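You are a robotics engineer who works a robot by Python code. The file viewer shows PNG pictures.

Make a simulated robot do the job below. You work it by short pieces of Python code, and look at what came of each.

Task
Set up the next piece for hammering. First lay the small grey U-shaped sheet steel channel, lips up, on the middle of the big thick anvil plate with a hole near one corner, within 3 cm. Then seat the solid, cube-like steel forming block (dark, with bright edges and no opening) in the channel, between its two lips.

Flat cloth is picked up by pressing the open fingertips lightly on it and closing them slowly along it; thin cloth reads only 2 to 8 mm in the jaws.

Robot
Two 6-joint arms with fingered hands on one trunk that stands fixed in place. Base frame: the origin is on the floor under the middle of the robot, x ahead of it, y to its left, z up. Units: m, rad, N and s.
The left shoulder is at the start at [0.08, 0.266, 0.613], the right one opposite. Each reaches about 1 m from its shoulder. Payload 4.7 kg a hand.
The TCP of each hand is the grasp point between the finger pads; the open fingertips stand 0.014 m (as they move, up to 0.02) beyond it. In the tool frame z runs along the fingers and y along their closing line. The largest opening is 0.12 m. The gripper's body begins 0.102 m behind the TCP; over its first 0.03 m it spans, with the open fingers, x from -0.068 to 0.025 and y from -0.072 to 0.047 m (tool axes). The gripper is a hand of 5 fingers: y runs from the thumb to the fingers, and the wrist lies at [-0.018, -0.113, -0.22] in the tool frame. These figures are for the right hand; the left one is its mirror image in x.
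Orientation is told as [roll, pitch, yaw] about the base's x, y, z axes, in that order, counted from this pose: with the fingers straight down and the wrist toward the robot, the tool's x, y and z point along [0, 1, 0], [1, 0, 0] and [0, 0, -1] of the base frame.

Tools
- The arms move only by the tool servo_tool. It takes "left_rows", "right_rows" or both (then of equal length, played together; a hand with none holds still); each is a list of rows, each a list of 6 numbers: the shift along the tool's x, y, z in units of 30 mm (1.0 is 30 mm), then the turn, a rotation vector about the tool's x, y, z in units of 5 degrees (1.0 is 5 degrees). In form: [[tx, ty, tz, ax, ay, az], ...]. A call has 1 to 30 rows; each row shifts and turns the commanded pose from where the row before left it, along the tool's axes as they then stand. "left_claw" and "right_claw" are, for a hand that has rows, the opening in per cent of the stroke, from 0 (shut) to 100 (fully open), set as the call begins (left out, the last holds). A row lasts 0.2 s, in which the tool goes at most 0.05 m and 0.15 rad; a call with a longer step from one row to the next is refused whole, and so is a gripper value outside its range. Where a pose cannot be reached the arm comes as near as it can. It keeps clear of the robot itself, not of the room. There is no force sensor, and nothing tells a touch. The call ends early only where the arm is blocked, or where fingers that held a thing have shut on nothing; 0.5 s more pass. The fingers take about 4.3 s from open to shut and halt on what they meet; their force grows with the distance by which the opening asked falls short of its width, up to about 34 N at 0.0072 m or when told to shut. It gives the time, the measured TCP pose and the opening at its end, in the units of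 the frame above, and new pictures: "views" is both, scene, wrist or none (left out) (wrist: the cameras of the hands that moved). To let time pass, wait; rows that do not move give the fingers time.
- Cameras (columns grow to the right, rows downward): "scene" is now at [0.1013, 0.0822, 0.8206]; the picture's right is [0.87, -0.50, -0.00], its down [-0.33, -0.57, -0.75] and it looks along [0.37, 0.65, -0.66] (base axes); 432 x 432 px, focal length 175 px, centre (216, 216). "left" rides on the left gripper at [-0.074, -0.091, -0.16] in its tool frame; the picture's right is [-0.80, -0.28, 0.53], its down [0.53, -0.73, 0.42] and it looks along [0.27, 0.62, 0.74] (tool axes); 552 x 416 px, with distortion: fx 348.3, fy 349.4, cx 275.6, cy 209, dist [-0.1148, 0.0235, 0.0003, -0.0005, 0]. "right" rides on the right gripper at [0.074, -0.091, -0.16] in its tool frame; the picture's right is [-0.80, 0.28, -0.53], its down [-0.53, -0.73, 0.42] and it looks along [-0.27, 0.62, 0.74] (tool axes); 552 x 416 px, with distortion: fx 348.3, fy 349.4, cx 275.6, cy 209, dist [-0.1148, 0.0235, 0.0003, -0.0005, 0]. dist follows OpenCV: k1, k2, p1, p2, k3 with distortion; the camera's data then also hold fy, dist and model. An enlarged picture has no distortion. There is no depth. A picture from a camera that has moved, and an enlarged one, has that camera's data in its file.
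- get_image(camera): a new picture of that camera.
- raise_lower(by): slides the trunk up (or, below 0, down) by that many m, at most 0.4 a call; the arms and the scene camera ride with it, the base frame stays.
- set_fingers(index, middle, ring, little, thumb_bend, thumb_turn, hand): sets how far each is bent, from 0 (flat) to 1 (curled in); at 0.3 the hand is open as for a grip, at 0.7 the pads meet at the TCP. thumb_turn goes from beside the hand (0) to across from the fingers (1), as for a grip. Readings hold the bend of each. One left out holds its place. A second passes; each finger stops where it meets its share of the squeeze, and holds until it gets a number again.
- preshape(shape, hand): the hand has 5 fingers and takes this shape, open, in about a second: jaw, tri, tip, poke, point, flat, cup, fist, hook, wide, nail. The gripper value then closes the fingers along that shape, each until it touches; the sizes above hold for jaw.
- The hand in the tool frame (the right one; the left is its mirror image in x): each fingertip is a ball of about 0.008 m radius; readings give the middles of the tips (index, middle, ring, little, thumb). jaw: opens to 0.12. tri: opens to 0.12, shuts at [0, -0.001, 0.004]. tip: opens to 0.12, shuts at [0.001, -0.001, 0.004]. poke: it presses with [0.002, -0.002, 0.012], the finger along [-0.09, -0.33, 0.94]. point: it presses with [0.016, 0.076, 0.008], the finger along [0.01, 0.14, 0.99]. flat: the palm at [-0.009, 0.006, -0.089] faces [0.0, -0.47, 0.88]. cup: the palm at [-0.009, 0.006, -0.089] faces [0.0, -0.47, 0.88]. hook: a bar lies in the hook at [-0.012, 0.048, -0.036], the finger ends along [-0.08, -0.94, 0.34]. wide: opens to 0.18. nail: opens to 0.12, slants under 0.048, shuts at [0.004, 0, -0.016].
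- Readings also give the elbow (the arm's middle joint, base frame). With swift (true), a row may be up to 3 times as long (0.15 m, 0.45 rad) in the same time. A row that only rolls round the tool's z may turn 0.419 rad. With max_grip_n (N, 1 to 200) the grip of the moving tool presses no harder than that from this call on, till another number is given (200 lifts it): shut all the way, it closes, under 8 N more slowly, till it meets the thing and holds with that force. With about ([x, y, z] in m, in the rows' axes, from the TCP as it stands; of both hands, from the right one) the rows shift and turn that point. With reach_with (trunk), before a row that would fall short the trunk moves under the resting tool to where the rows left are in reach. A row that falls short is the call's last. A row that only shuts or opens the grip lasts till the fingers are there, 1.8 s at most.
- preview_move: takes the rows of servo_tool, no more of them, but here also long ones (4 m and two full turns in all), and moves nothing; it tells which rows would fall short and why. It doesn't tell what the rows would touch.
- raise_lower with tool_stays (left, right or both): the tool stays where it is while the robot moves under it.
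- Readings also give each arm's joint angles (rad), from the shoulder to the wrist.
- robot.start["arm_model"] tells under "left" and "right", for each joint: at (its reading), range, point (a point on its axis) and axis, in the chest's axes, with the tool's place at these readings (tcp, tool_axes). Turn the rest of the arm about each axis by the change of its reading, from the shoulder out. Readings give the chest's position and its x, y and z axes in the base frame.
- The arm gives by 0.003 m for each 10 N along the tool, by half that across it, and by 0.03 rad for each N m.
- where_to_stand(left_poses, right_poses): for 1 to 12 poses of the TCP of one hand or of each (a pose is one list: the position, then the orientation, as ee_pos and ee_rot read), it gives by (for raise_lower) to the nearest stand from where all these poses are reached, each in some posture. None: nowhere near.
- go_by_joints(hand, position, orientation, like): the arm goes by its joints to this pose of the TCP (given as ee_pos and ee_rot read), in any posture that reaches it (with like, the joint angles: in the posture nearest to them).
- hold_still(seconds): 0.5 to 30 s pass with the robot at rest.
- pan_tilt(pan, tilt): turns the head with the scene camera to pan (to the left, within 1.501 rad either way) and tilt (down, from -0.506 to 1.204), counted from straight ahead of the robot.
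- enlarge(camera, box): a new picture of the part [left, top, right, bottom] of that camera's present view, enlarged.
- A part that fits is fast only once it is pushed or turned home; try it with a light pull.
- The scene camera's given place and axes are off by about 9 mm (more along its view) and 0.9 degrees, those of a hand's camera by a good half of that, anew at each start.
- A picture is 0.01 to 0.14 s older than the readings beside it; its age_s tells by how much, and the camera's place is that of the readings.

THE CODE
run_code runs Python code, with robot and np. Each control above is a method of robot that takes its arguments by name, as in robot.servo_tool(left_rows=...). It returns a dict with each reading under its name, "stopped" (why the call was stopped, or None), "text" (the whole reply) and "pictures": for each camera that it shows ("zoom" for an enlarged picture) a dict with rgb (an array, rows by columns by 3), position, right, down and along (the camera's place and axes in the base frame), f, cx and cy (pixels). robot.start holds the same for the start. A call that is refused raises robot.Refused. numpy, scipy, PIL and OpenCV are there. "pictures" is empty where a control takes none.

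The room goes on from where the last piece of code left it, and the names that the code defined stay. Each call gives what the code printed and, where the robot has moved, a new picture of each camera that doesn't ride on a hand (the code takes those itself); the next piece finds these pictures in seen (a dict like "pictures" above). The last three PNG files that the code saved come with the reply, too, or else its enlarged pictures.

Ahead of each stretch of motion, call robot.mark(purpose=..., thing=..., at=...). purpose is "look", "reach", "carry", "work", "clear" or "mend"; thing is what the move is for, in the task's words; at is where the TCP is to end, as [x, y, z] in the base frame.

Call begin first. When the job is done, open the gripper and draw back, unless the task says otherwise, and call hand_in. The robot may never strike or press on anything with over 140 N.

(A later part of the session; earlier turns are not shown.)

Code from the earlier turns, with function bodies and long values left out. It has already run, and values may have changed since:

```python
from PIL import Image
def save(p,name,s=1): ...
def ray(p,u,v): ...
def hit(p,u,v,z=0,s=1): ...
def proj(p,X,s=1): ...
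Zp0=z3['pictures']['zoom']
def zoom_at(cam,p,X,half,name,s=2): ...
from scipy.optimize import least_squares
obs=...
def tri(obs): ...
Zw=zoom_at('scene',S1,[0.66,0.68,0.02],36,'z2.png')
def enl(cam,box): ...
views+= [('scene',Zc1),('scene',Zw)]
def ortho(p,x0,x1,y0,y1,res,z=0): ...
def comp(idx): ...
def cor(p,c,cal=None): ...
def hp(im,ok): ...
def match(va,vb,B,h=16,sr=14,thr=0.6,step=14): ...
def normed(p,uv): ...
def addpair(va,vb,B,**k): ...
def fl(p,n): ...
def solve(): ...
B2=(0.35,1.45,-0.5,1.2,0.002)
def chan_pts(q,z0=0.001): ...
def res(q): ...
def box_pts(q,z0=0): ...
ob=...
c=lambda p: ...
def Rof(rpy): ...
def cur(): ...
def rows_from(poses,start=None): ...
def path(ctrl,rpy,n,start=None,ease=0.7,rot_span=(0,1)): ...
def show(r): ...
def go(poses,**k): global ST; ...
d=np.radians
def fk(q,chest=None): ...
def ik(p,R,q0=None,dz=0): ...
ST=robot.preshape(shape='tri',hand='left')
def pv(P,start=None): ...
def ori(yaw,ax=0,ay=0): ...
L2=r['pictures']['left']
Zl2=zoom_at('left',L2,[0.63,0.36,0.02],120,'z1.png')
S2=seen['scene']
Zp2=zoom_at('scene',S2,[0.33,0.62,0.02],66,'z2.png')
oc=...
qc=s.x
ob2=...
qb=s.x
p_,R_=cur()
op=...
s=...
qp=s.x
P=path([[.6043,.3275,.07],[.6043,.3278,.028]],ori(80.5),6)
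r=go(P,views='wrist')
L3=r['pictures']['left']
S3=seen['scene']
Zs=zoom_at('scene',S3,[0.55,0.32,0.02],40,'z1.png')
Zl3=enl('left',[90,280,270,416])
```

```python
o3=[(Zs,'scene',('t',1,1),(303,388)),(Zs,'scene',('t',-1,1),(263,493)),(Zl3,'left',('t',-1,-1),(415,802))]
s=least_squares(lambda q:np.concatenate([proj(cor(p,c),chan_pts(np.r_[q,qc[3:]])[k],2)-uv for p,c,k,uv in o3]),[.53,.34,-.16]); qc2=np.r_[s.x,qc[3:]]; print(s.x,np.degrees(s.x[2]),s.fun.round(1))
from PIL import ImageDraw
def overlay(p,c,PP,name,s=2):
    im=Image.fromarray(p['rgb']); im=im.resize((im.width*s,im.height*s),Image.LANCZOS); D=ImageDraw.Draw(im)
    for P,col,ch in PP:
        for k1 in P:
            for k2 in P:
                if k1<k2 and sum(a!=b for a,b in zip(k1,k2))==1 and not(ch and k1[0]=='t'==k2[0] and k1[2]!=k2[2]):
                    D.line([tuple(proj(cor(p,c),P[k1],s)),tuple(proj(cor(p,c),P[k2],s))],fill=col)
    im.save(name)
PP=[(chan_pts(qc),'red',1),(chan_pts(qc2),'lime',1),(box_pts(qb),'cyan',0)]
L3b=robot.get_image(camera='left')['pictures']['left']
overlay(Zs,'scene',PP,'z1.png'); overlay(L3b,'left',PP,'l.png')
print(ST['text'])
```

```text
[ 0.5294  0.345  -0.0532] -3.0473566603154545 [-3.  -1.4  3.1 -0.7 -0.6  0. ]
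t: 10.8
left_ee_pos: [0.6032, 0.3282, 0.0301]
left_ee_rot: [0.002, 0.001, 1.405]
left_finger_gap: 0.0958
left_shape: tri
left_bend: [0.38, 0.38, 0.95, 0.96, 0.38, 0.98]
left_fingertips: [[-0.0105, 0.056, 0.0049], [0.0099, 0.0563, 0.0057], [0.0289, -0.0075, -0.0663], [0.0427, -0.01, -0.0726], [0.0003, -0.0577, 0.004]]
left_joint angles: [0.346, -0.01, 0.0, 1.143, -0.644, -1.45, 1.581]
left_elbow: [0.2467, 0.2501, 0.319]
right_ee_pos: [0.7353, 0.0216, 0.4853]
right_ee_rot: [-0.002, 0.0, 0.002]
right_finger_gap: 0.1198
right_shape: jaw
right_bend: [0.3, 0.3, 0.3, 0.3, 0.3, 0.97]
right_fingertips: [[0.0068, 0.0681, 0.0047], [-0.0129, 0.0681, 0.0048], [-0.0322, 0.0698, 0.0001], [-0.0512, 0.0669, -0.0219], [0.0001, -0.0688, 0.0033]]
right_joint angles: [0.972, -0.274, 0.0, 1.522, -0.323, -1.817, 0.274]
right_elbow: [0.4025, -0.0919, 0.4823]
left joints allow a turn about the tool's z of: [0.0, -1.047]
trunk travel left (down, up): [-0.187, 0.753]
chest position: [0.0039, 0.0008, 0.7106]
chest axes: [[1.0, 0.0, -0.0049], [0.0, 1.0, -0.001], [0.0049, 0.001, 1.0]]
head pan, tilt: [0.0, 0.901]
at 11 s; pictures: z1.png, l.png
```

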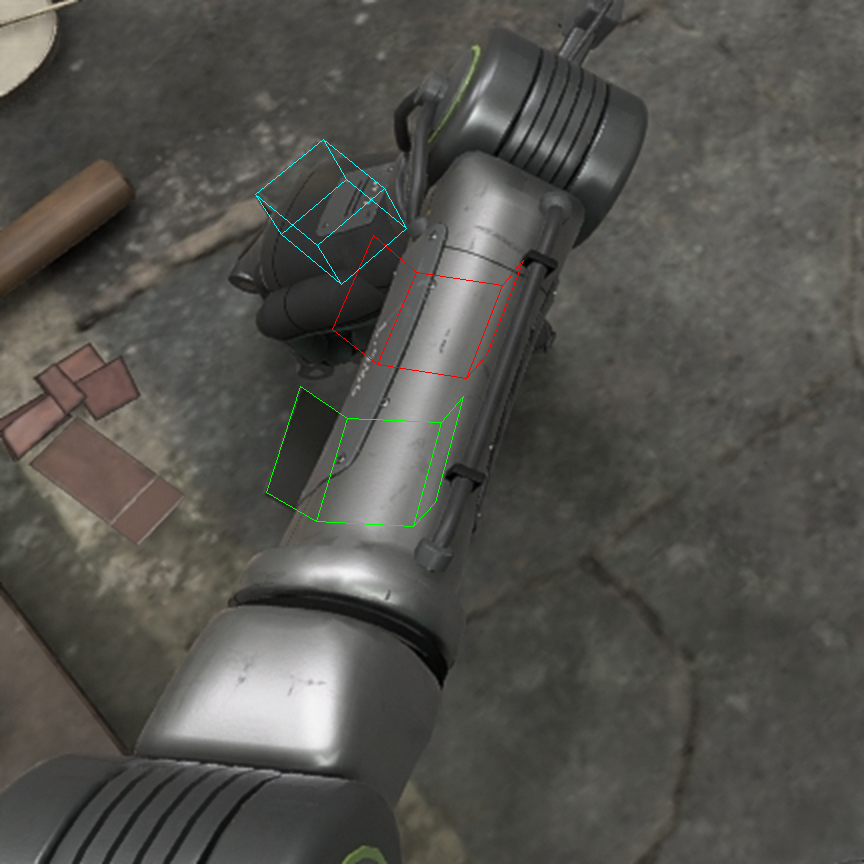

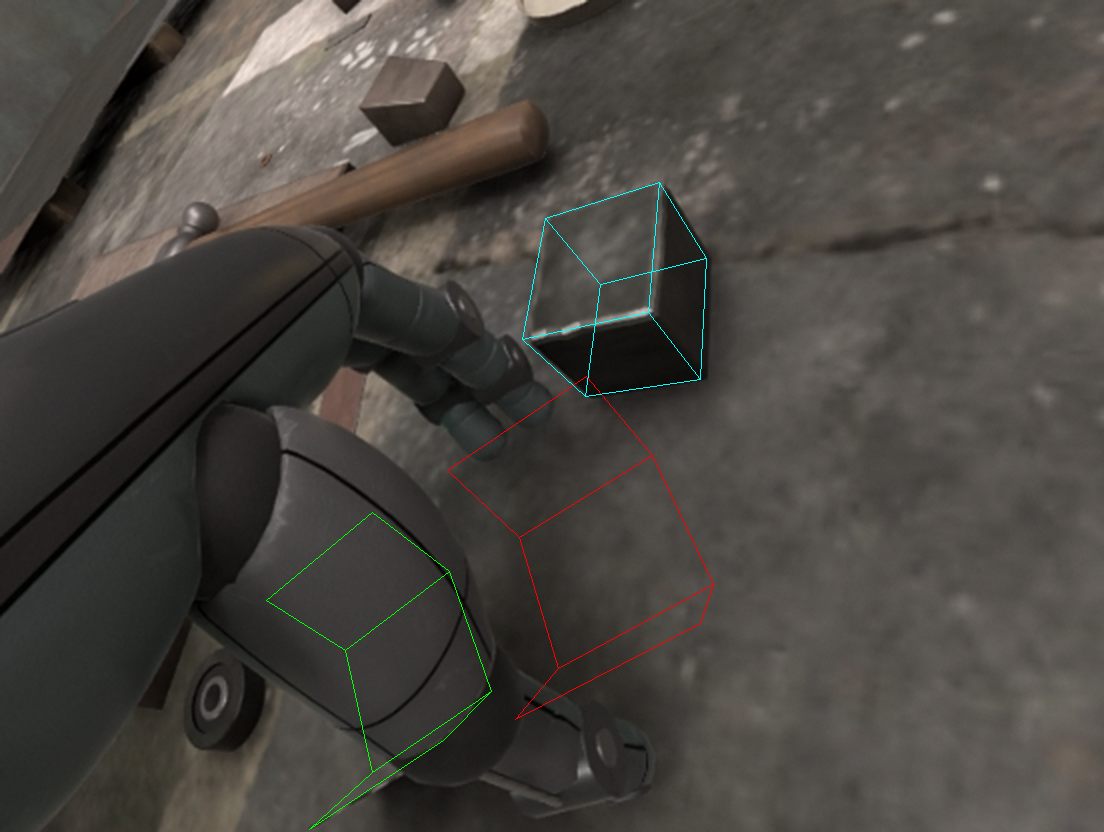

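```python
overlay(Zl3,'left',PP,'z2.png')
a=Zs['rgb'][150:290,110:300].astype(float); a=np.clip((a/255)**0.6*300,0,255).astype(np.uint8)
Image.fromarray(a).resize((190*6,140*6),Image.BICUBIC).save('z1.png')
R3=robot.get_image(camera='right')['pictures']['right']; print(proj(R3,[.53,.345,0]))
```

```text
[-237.6053  410.8916]
at 11 s; pictures: z2.png, z1.png
```

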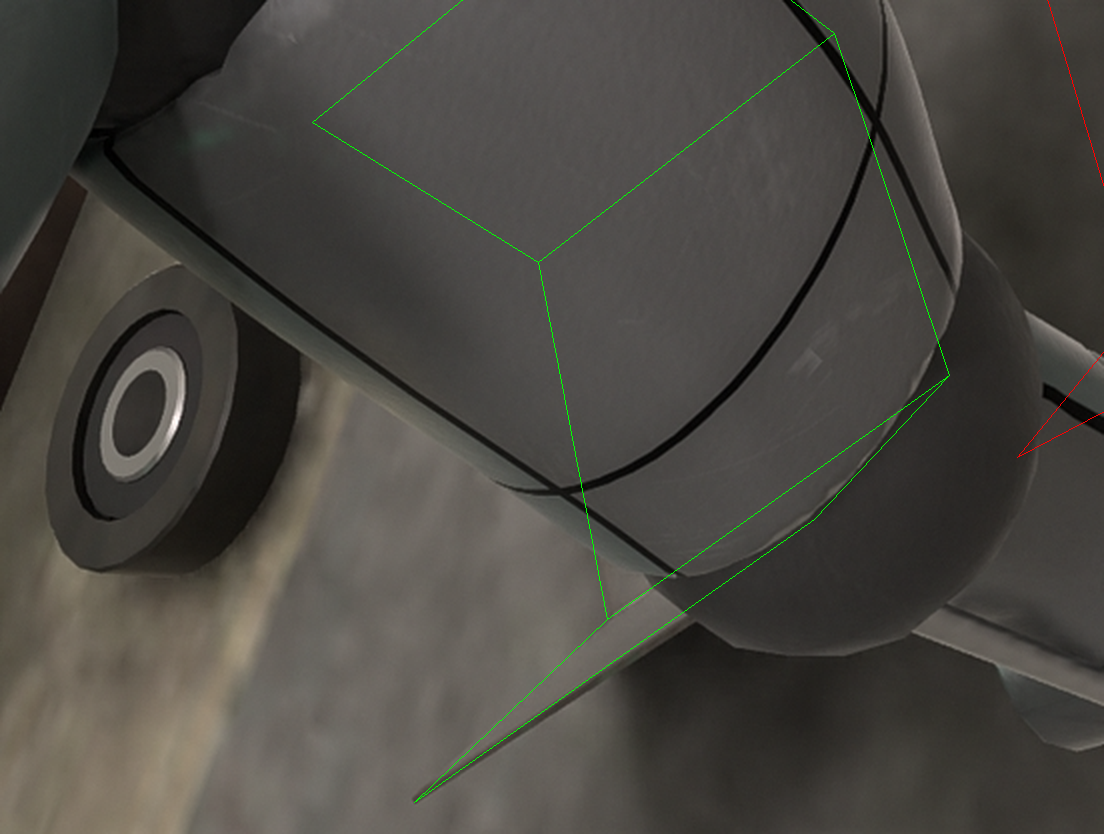

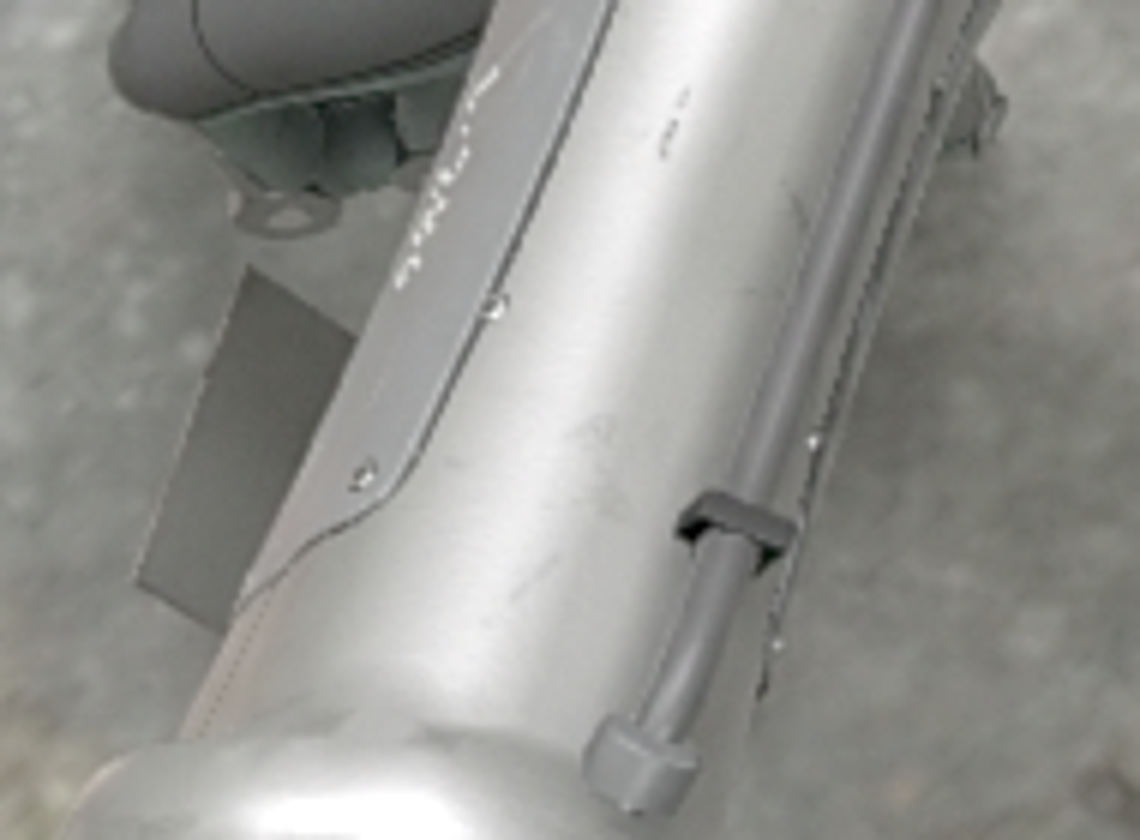

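```python
def linres(p,c,A,Bq,uv):
    a=proj(cor(p,c),A,2); b=proj(cor(p,c),Bq,2); t=(b-a)/np.linalg.norm(b-a); w=np.array(uv)-a; return t[0]*w[1]-t[1]*w[0]
o3=[(Zs,'scene',('t',1,1),(303,388.5)),(Zs,'scene',('t',-1,1),(265,493.5)),(Zl3,'left',('t',-1,-1),(414,799))]
def f(q):
    P=chan_pts(np.r_[q,qc[3:]])
    return np.r_[np.concatenate([proj(cor(p,c),P[k],2)-uv for p,c,k,uv in o3]),linres(Zl3,'left',P[('t',-1,-1)],P[('t',1,-1)],(692,618))]
s=least_squares(f,qc2[:3]); qc2=np.r_[s.x,qc[3:]]; print(s.x,np.degrees(s.x[2]),s.fun.round(1))
seq=[([.53,.342,.09],85),([.53,.342,.028],85),([.34,.688,.10],134),([.34,.688,.04],134),([.67,.396,.10],52),([.67,.396,.026],52),([.5,.55,.12],48),([.34,.688,.11],44),([.34,.688,.04],44)]
for dz in (0,0.05,0.08,0.1):
    for p,y in seq:
        q,e,pts=ik(np.array(p),Rof([0,0,d(y)]),None,dz); print(dz,p,y,q.round(2),round(e,3),pts[3].round(2))
print(robot.where_to_stand(left_poses=[[*p,0,0,d(y)] for p,y in seq[:2]])['text'])
print(robot.where_to_stand(left_poses=[[*p,0,0,d(y)] for p,y in seq])['text'])
print(robot.where_to_stand(left_poses=[[.5,.3,.09,0,0,d(85)],[.5,.3,.03,0,0,d(85)]])['text'])
```

```text
[ 0.5301  0.3445 -0.0717] -4.1085678808083435 [-0.2 -4.3  1.9 -3.9 -0.4  3.   3.5]
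0 [0.53, 0.342, 0.09] 85 [ 0.17 -0.03  0.    1.55 -0.68 -1.66  1.46] 0.0 [0.18 0.25 0.3 ]
0 [0.53, 0.342, 0.028] 85 [ 0.18 -0.03  0.    1.35 -0.67 -1.52  1.58] 0.0 [0.18 0.25 0.3 ]
0 [0.34, 0.688, 0.1] 134 [-0.04  0.71  0.    1.45  0.2  -1.85  2.21] 0.0 [0.09 0.54 0.39]
0 [0.34, 0.688, 0.04] 134 [ 0.    0.63  0.    1.26  0.12 -1.7   2.19] 0.0 [0.11 0.52 0.37]
0 [0.67, 0.396, 0.1] 52 [ 0.36  0.18  0.    1.29 -0.36 -1.28  1.03] 0.0 [0.26 0.33 0.33]
0 [0.67, 0.396, 0.026] 52 [ 0.39  0.16  0.    1.02 -0.42 -1.06  1.14] 0.0 [0.27 0.32 0.33]
0 [0.5, 0.55, 0.12] 48 [-0.05  0.53  0.    1.72  0.01 -1.26  0.96] 0.0 [0.08 0.48 0.34]
0 [0.34, 0.688, 0.11] 44 [-0.42  0.87  0.    1.69  0.28 -0.83  1.04] 0.0 [-0.06  0.59  0.45]
0 [0.34, 0.688, 0.04] 44 [-0.35  0.74  0.    1.48  0.22 -0.7   0.94] 0.0 [-0.04  0.55  0.41]
0.05 [0.53, 0.342, 0.09] 85 [ 0.18 -0.03  0.    1.39 -0.67 -1.55  1.55] 0.0 [0.18 0.25 0.35]
0.05 [0.53, 0.342, 0.028] 85 [ 0.21 -0.02  0.    1.16 -0.67 -1.39  1.69] 0.0 [0.19 0.25 0.35]
0.05 [0.34, 0.688, 0.1] 134 [-0.    0.64  0.    1.29  0.13 -1.72  2.19] 0.0 [0.1  0.52 0.42]
0.05 [0.34, 0.688, 0.04] 134 [ 0.06  0.57  0.    1.06  0.06 -1.55  2.18] 0.0 [0.13 0.5  0.4 ]
0.05 [0.67, 0.396, 0.1] 52 [ 0.38  0.16  0.    1.12 -0.39 -1.14  1.1 ] 0.0 [0.26 0.32 0.38]
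0.05 [0.67, 0.396, 0.026] 52 [ 0.45  0.15  0.    0.76 -0.49 -0.88  1.26] 0.0 [0.29 0.31 0.39]
0.05 [0.5, 0.55, 0.12] 48 [-0.04  0.47  0.    1.58 -0.04 -1.13  0.96] 0.0 [0.09 0.46 0.38]
0.05 [0.34, 0.688, 0.11] 44 [-0.37  0.77  0.    1.54  0.24 -0.74  0.97] 0.0 [-0.04  0.56  0.47]
0.05 [0.34, 0.688, 0.04] 44 [-0.28  0.66  0.    1.3   0.19 -0.58  0.88] 0.0 [-0.02  0.53  0.43]
0.08 [0.53, 0.342, 0.09] 85 [ 0.19 -0.03  0.    1.29 -0.67 -1.47  1.61] 0.0 [0.18 0.25 0.38]
0.08 [0.53, 0.342, 0.028] 85 [ 0.24 -0.02  0.    1.01 -0.68 -1.31  1.76] 0.0 [0.2  0.25 0.38]
0.08 [0.34, 0.688, 0.1] 134 [ 0.02  0.6   0.    1.18  0.09 -1.64  2.18] 0.0 [0.11 0.51 0.44]
0.08 [0.34, 0.688, 0.04] 134 [ 0.1   0.54  0.    0.91  0.03 -1.44  2.18] 0.0 [0.15 0.48 0.43]
0.08 [0.67, 0.396, 0.1] 52 [ 0.4   0.16  0.    0.99 -0.42 -1.04  1.15] 0.0 [0.27 0.32 0.41]
0.08 [0.67, 0.396, 0.026] 52 [ 0.53  0.14  0.    0.5  -0.57 -0.74  1.39] 0.0 [0.32 0.31 0.44]
0.08 [0.5, 0.55, 0.12] 48 [-0.03  0.44  0.    1.48 -0.08 -1.04  0.96] 0.0 [0.09 0.45 0.4 ]
0.08 [0.34, 0.688, 0.11] 44 [-0.34  0.72  0.    1.45  0.22 -0.67  0.93] 0.0 [-0.03  0.54  0.48]
0.08 [0.34, 0.688, 0.04] 44 [-0.24  0.62  0.    1.18  0.17 -0.5   0.85] 0.0 [0.   0.51 0.45]
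0.1 [0.53, 0.342, 0.09] 85 [ 0.2  -0.02  0.    1.21 -0.67 -1.42  1.66] 0.0 [0.19 0.25 0.4 ]
0.1 [0.53, 0.342, 0.028] 85 [ 0.27 -0.01  0.    0.9  -0.69 -1.25  1.82] 0.0 [0.22 0.25 0.41]
0.1 [0.34, 0.688, 0.1] 134 [ 0.04  0.58  0.    1.1   0.07 -1.58  2.18] 0.0 [0.12 0.5  0.46]
0.1 [0.34, 0.688, 0.04] 134 [ 0.14  0.52  0.    0.78  0.01 -1.36  2.19] 0.0 [0.17 0.48 0.45]
0.1 [0.67, 0.396, 0.1] 52 [ 0.42  0.15  0.    0.9  -0.45 -0.97  1.19] 0.0 [0.28 0.32 0.44]
0.1 [0.67, 0.396, 0.026] 52 [ 0.65  0.14  0.    0.17 -0.73 -0.56  1.61] 0.004 [0.37 0.3  0.49]
0.1 [0.5, 0.55, 0.12] 48 [-0.02  0.42  0.    1.41 -0.1  -0.98  0.97] 0.0 [0.1  0.44 0.42]
0.1 [0.34, 0.688, 0.11] 44 [-0.31  0.69  0.    1.38  0.2  -0.63  0.9 ] 0.0 [-0.03  0.54  0.49]
0.1 [0.34, 0.688, 0.04] 44 [-0.21  0.6   0.    1.09  0.17 -0.44  0.83] 0.0 [0.01 0.51 0.46]
by: 0.1
by: None
by: 0.1
at 11 s; pictures: scene
```

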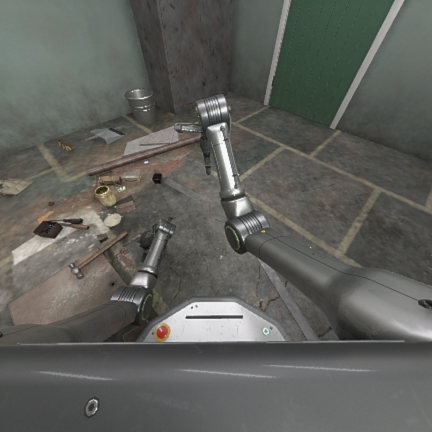

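```python
robot.mark(purpose='mend',thing='U-shaped sheet steel channel',at=[0.529,0.341,0.029])
ST=robot.raise_lower(by=0.08); show(ST)
P=path([[.55,.338,.11],[.529,.341,.075]],ori(85.9),8)
P2=path([[.529,.341,.028]],ori(85.9),6,start=P[-1])
t=pv(P+P2); print(t)
print('margin',pv(path([[.51,.30,.075]],ori(90),8)))
if t.startswith('every'):
    r=go(P,left_claw=100,views='wrist'); L4=r['pictures']['left']
    PP=[(chan_pts(qc2),'lime',1),(box_pts(qb),'cyan',0)]
    overlay(L4,'left',PP,'l.png')
    Zl4=zoom_at('left',L4,[0.53,0.34,0.02],110,'z1.png')
    print(r['text'])
```

```text
{'stopped': None, 't': 12.5, 'left_ee_pos': [0.6027, 0.3276, 0.1109], 'left_ee_rot': [0.002, 0.0, 1.405], 'left_finger_gap': 0.0958, 'left_shape': 'tri', 'left_bend': [0.38, 0.38, 0.95, 0.96, 0.38, 0.98], 'left_fingertips': [[-0.0105, 0.056, 0.0049], [0.0099, 0.0563, 0.0057], [0.0289, -0.0075, -0.0663], [0.0427, -0.01, -0.0726], [0.0003, -0.0577, 0.004]], 'left_joint angles': [0.346, -0.01, 0.0, 1.141, -0.644, -1.45, 1.581], 'left_elbow': [0.2497, 0.2501, 0.3998], 'chest position': [0.0026, 0.0021, 0.7895]}
every row is in reach
margin every row is in reach
{'stopped': None, 't': 14.7, 'left_ee_pos': [0.5272, 0.3414, 0.0741], 'left_ee_rot': [0.004, 0.003, 1.503], 'left_finger_gap': 0.1137, 'left_shape': 'tri', 'left_bend': [0.32, 0.3, 0.95, 0.96, 0.34, 0.97], 'left_fingertips': [[-0.0096, 0.0631, 0.0063], [0.0101, 0.0681, 0.0053], [0.0289, -0.0075, -0.0663], [0.0427, -0.01, -0.0726], [-0.0002, -0.0693, 0.0021]], 'left_joint angles': [0.195, -0.028, 0.0, 1.237, -0.672, -1.45, 1.658], 'left_elbow': [0.1867, 0.2522, 0.3755], 'chest position': [0.0024, 0.0021, 0.7895]}
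t: 14.7
left_ee_pos: [0.5272, 0.3414, 0.0741]
left_ee_rot: [0.004, 0.003, 1.503]
left_finger_gap: 0.1137
left_shape: tri
left_bend: [0.32, 0.3, 0.95, 0.96, 0.34, 0.97]
left_fingertips: [[-0.0096, 0.0631, 0.0063], [0.0101, 0.0681, 0.0053], [0.0289, -0.0075, -0.0663], [0.0427, -0.01, -0.0726], [-0.0002, -0.0693, 0.0021]]
left_joint angles: [0.195, -0.028, 0.0, 1.237, -0.672, -1.45, 1.658]
left_elbow: [0.1867, 0.2522, 0.3755]
right_ee_pos: [0.7362, 0.0223, 0.566]
right_ee_rot: [-0.002, 0.0, 0.002]
right_finger_gap: 0.1198
right_shape: jaw
right_bend: [0.3, 0.3, 0.3, 0.3, 0.3, 0.97]
right_fingertips: [[0.0068, 0.0681, 0.0047], [-0.0129, 0.0681, 0.0048], [-0.0322, 0.0698, 0.0001], [-0.0512, 0.0669, -0.0219], [0.0001, -0.0688, 0.0033]]
right_joint angles: [0.972, -0.274, 0.0, 1.52, -0.321, -1.817, 0.274]
right_elbow: [0.4004, -0.0935, 0.5631]
left joints allow a turn about the tool's z of: [4.363, -1.396]
trunk travel left (down, up): [-0.267, 0.673]
chest position: [0.0024, 0.0021, 0.7895]
chest axes: [[1.0, 0.0, -0.0046], [0.0, 1.0, -0.001], [0.0046, 0.001, 1.0]]
head pan, tilt: [0.0, 0.901]
at 15 s; pictures: scene, l.png, z1.png
```

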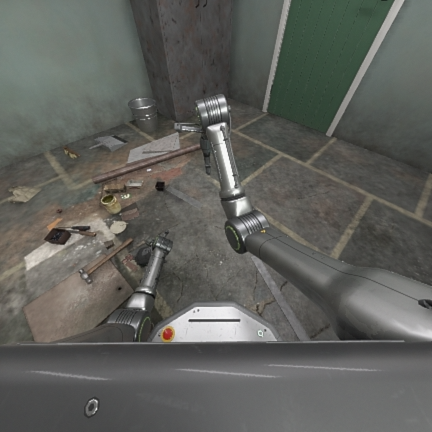

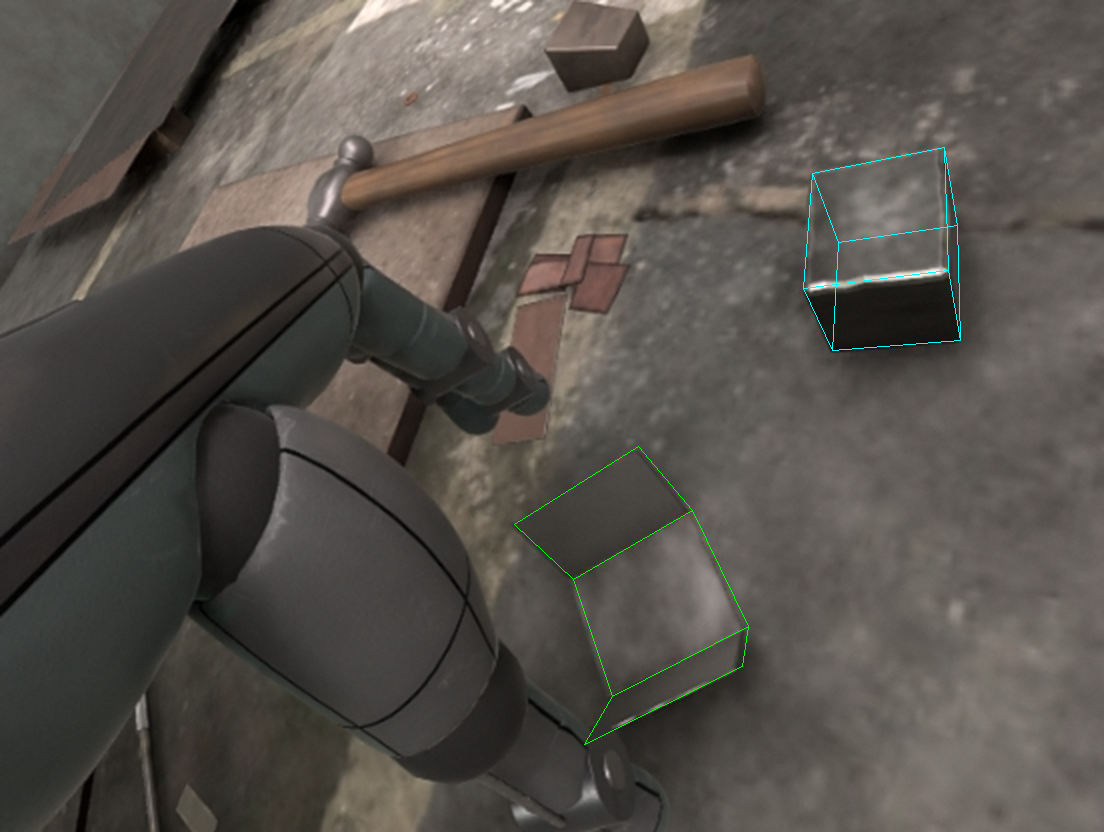

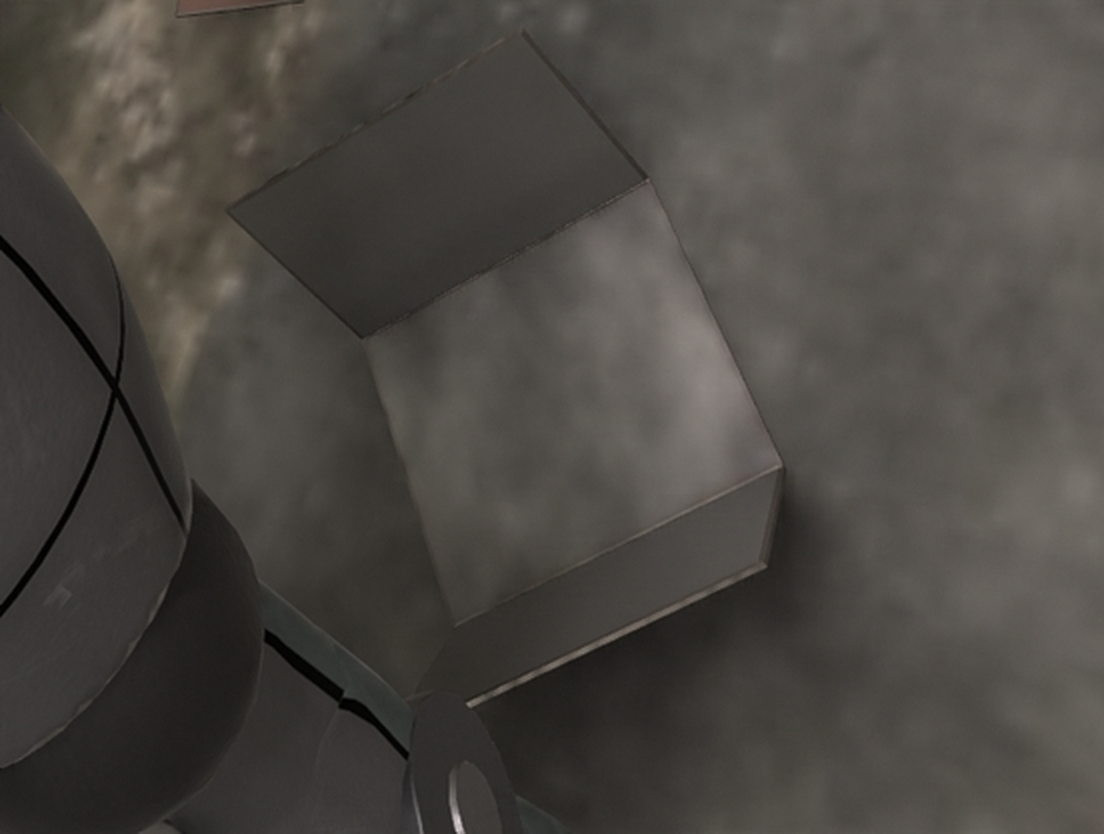

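```python
S4=seen['scene']; Zp4=zoom_at('scene',S4,[0.35,0.67,0.02],60,'z2.png')
robot.mark(purpose='reach',thing='U-shaped sheet steel channel',at=[0.529,0.341,0.029])
P=path([[.5285,.3413,.028]],ori(85.9),7)
r=go(P,views='wrist'); L5=r['pictures']['left']; overlay(L5,'left',PP,'l.png')
```

```text
{'stopped': None, 't': 19.0, 'left_ee_pos': [0.5298, 0.3404, 0.0274], 'left_ee_rot': [-0.001, -0.007, 1.492], 'left_finger_gap': 0.1137, 'left_shape': 'tri', 'left_bend': [0.32, 0.3, 0.95, 0.96, 0.34, 0.97], 'left_fingertips': [[-0.0096, 0.0631, 0.0063], [0.0101, 0.0681, 0.0053], [0.0289, -0.0075, -0.0663], [0.0427, -0.01, -0.0726], [-0.0002, -0.0693, 0.0021]], 'left_joint angles': [0.241, -0.023, 0.0, 1.025, -0.695, -1.318, 1.775], 'left_elbow': [0.2044, 0.2498, 0.3812], 'chest position': [0.0024, 0.0021, 0.7895]}
at 19 s; pictures: scene, z2.png, l.png
```

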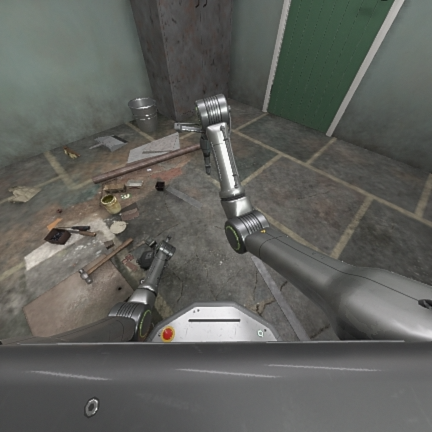

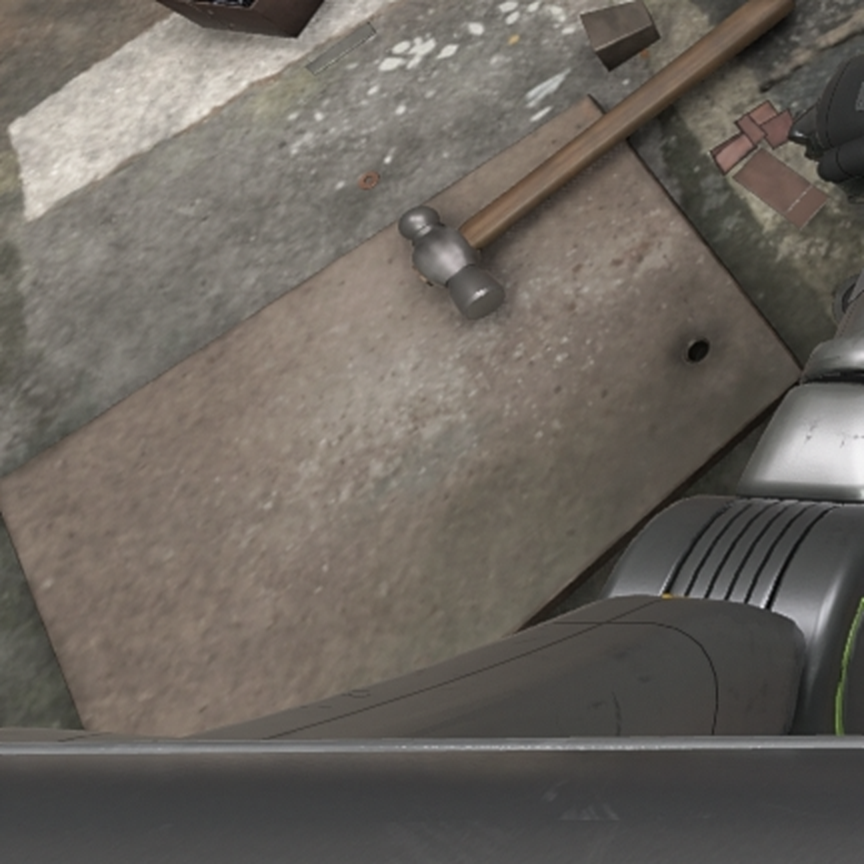

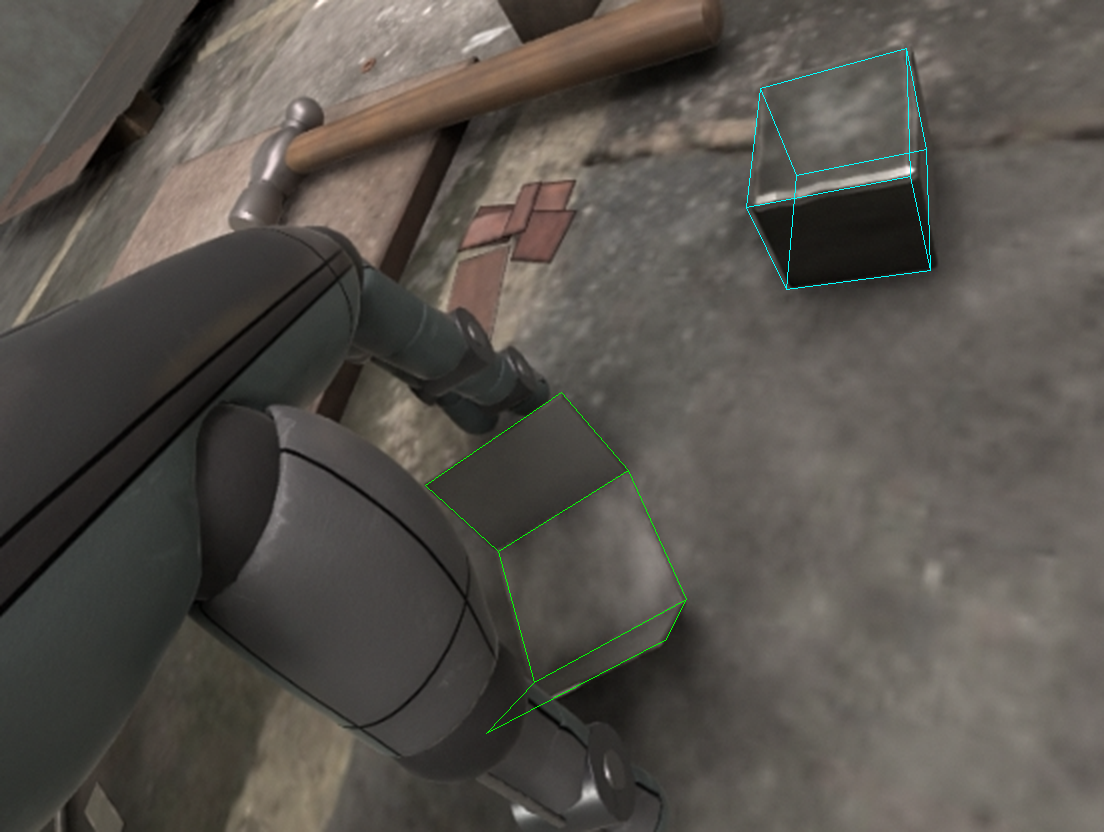

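```python
ST=r=robot.servo_tool(left_rows=[[0]*6],left_claw=50,max_grip_n=8,views='wrist'); show(r)
L6=r['pictures']['left']; overlay(L6,'left',PP,'l.png')
op2=op[:5]+[(Zp4,'scene',('t',1,-1),(588,95)),(Zp4,'scene',('t',-1,-1),(801,373)),(L4,'left',('t',1,-1),(523,104)),(L4,'left',('t',1,1),(219,184)),(L2,'left',('b',-1,-1),(263,728))]
ln=[(Zp4,'scene',('t',1,-1),('t',1,1),(0,483)),(Zp4,'scene',('t',-1,1),('t',1,1),(0,508)),(Zp4,'scene',('t',-1,1),('t',1,1),(82,728)),(Zp4,'scene',('t',-1,1),('t',-1,-1),(520,628)),
(L5,'left',('t',-1,-1),('t',1,-1),(410,195)),(L5,'left',('b',-1,-1),('b',1,-1),(438,195))]
def f(q):
    P=box_pts(q); return np.r_[np.concatenate([proj(cor(p,c),P[k],2)-uv for p,c,k,uv in op2]),[linres(p,c,P[a],P[b],uv) for p,c,a,b,uv in ln]]
s=least_squares(f,qp); qp=s.x; print(qp,np.degrees(qp[2]),s.fun.round(1))
overlay(Zp4,'scene',[(box_pts(qp),'lime',0)],'z2.png')
Ze=enl('left',[150,50,290,155]); overlay(Ze,'left',[(box_pts(qp),'lime',0)],'z1.png')
```

```text
{'stopped': None, 't': 22.8, 'left_ee_pos': [0.53, 0.3402, 0.0273], 'left_ee_rot': [-0.001, -0.007, 1.492], 'left_finger_gap': 0.0703, 'left_shape': 'tri', 'left_bend': [0.45, 0.45, 0.99, 1.0, 0.48, 1.0], 'left_fingertips': [[-0.01, 0.0457, 0.005], [0.0097, 0.0461, 0.0042], [0.0291, -0.0089, -0.0732], [0.043, -0.009, -0.0804], [0.0006, -0.042, 0.0029]], 'left_joint angles': [0.241, -0.023, 0.0, 1.025, -0.693, -1.316, 1.775], 'left_elbow': [0.2044, 0.2498, 0.3812], 'chest position': [0.0024, 0.0021, 0.7895]}
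[0.3403 0.6858 0.7974 0.3293 0.4158 0.0141] 45.68886262025785 [  5.3  -4.   -0.9  -6.1   3.3  -2.5   0.8  -2.6  -1.    9.6  -0.2  -3.5
  -5.7  10.4   2.5  -4.5  -7.4   9.5 -10.5  -0.9   7.8  -4.7   2.6   8.1
  -2.2   1.6]
at 23 s; pictures: scene, l.png, z2.png, z1.png
```

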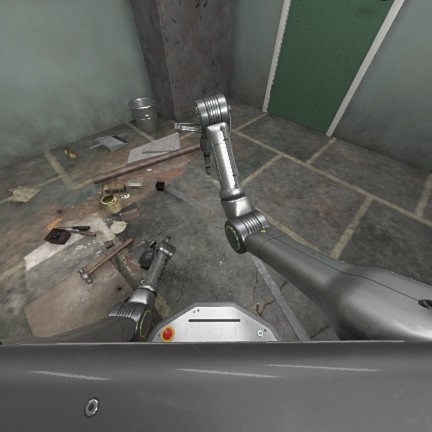

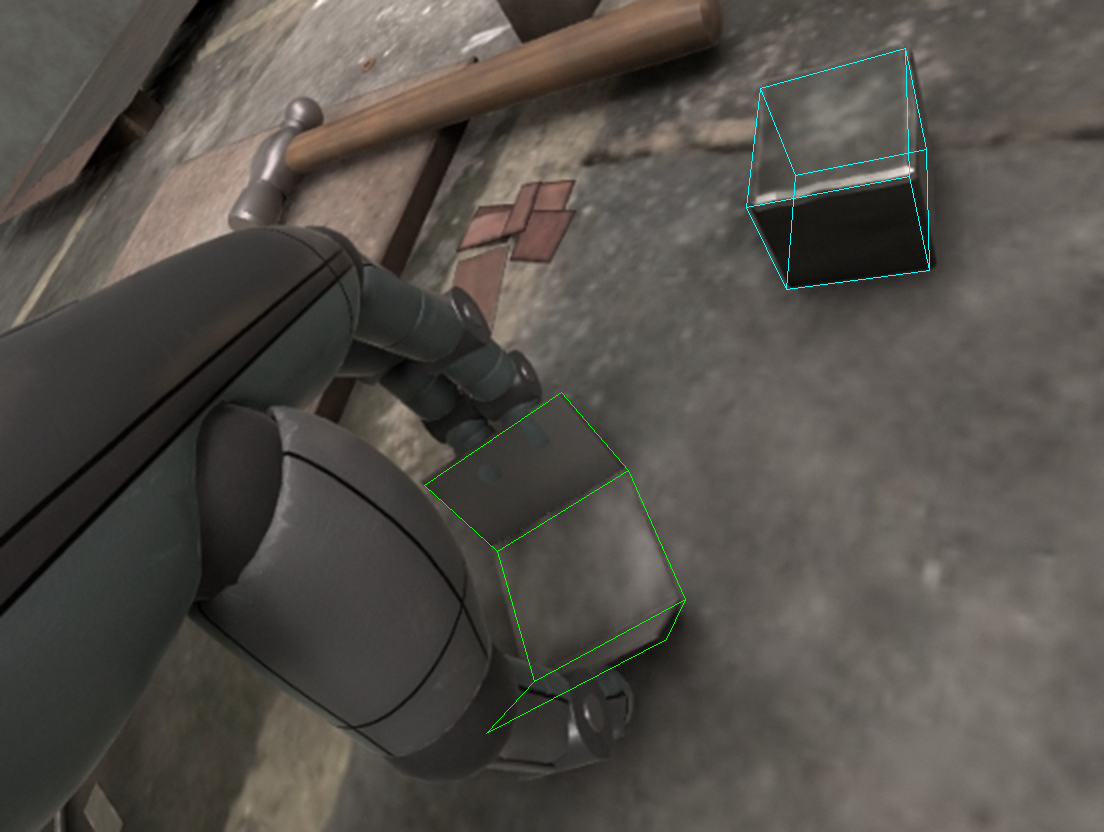

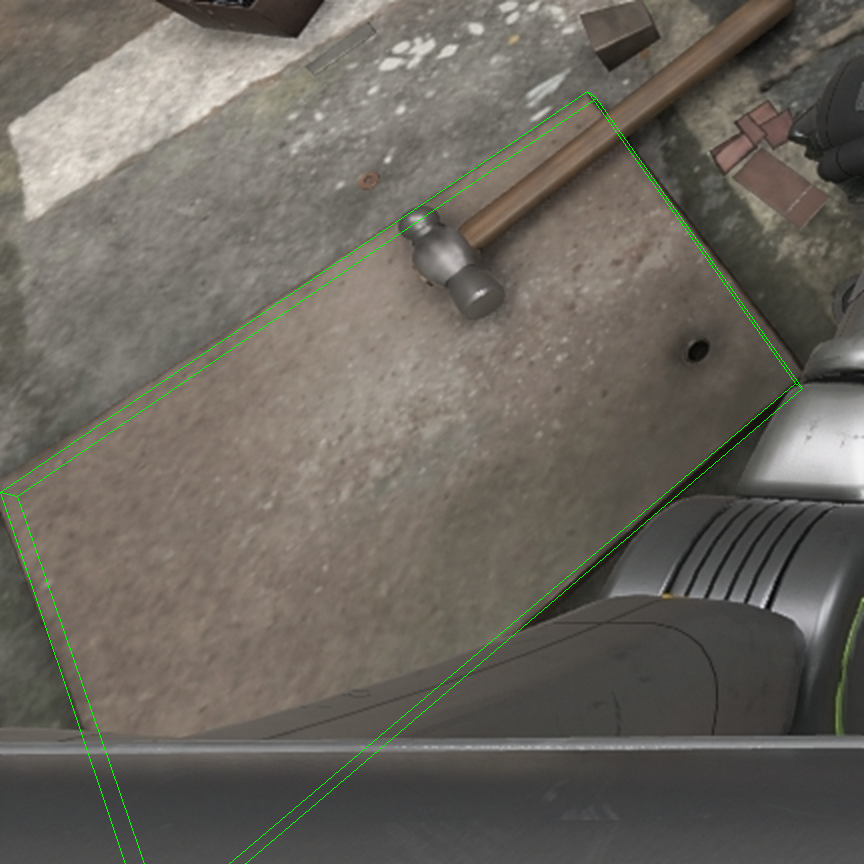

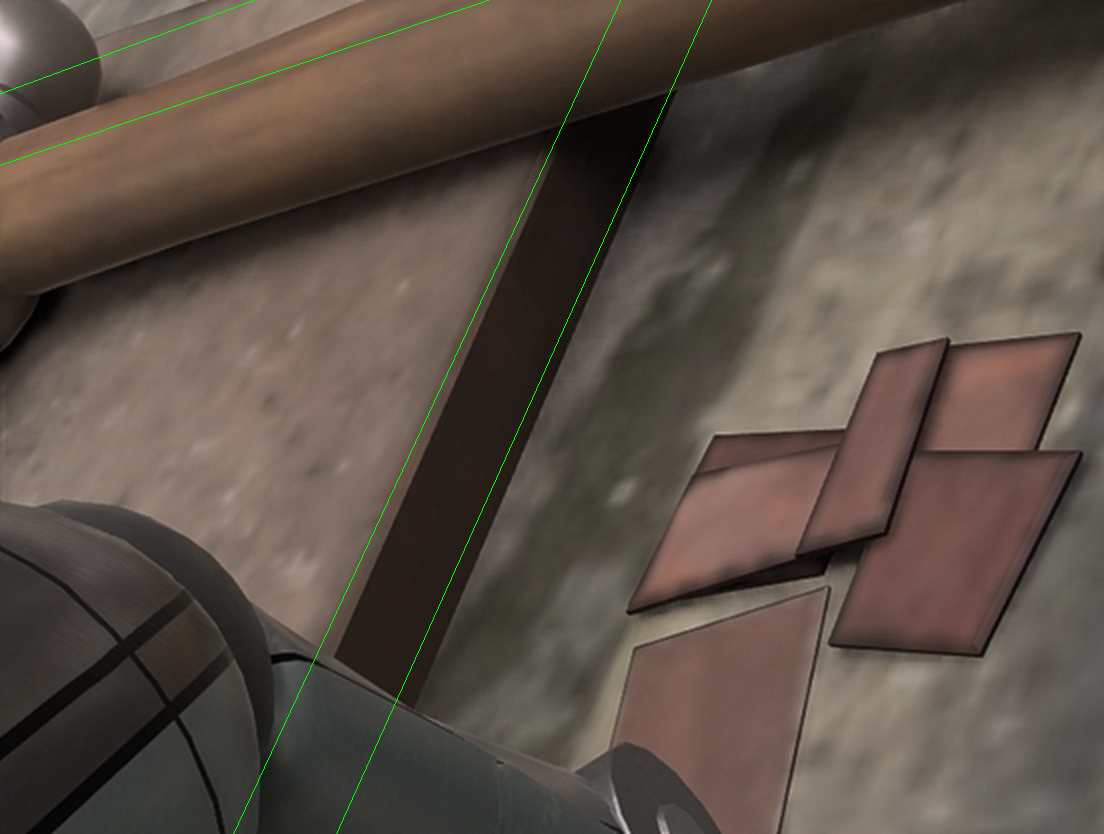

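```python
pg,Rg=cur()
held={k:Rg.T@(v-pg) for k,v in chan_pts(qc2).items()}
def heldpts(): 
    p,R=cur(); return {k:p+R@v for k,v in held.items()}
robot.mark(purpose='carry',thing='U-shaped sheet steel channel',at=[0.344,0.684,0.043])
P1=path([[.53,.34,.06],[.526,.35,.078]],ori(87),5)
P2=path([[.49,.45,.115],[.36,.66,.115],[.344,.684,.062]],ori(135.7),15,start=P1[-1])
P3=path([[.344,.684,.042]],ori(135.7),4,start=P2[-1])
t=pv(P1+P2+P3); print(t)
if t.startswith('every'):
    r=go(P1,views='wrist'); L7=r['pictures']['left']; overlay(L7,'left',[(heldpts(),'lime',1)],'l0.png')
    if abs(r['left_finger_gap']-0.0703)<0.004 and not r['stopped']:
        r=go(P2,views='wrist'); L8=r['pictures']['left']; overlay(L8,'left',[(heldpts(),'lime',1),(box_pts(qp),'cyan',0)],'l.png')
```

```text
every row is in reach
{'stopped': None, 't': 24.5, 'left_ee_pos': [0.5254, 0.352, 0.0782], 'left_ee_rot': [-0.004, 0.003, 1.523], 'left_finger_gap': 0.0642, 'left_shape': 'tri', 'left_bend': [0.47, 0.48, 1.0, 1.0, 0.51, 1.0], 'left_fingertips': [[-0.0108, 0.0419, 0.0048], [0.0101, 0.0421, 0.0038], [0.0304, -0.0054, -0.0779], [0.0442, -0.0058, -0.0837], [-0.0015, -0.0381, 0.0035]], 'left_joint angles': [0.188, -0.01, 0.0, 1.26, -0.654, -1.464, 1.662], 'left_elbow': [0.1831, 0.2572, 0.3771], 'chest position': [0.0024, 0.0021, 0.7895]}
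at 24 s; pictures: scene, l0.png
```

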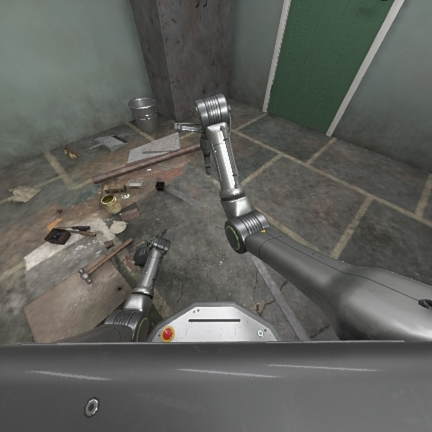

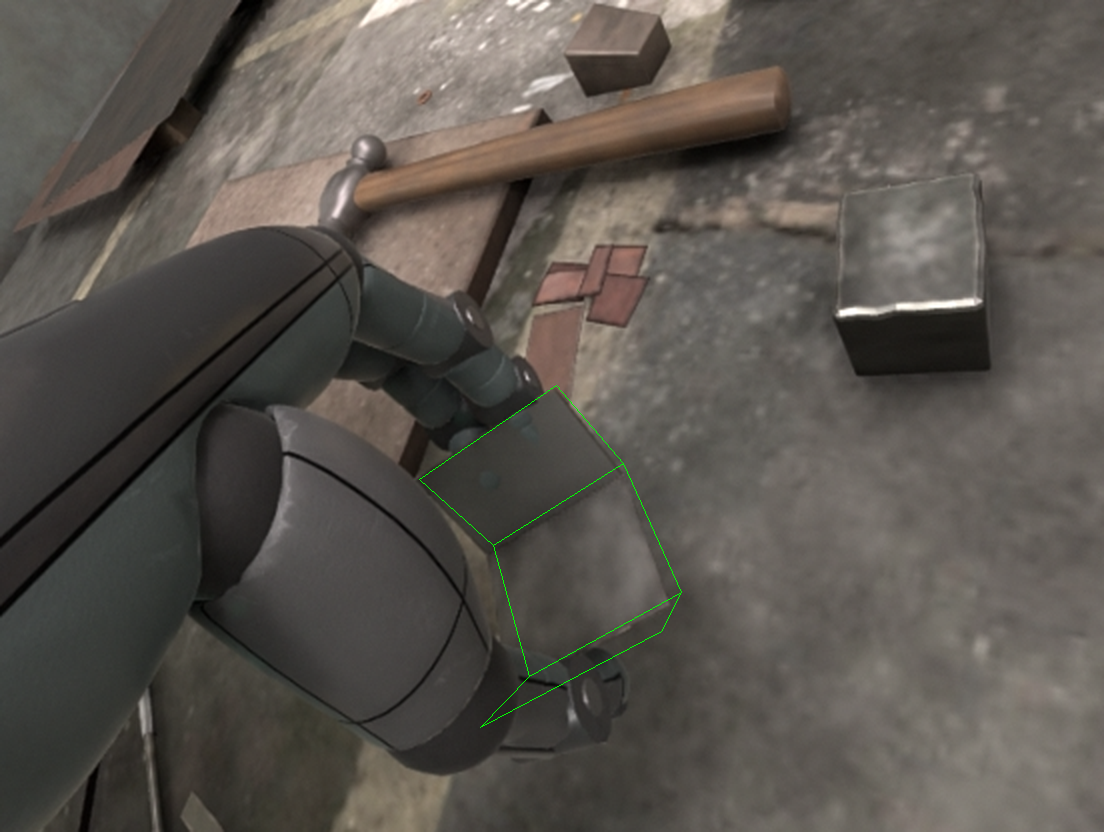

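```python
Zl7=enl('left',[170,180,410,400]); save(Zl7,'z1.png',2); overlay(Zl7,'left',[(heldpts(),'lime',1)],'z2.png')
```

```text
at 24 s; pictures: z1.png, z2.png
```

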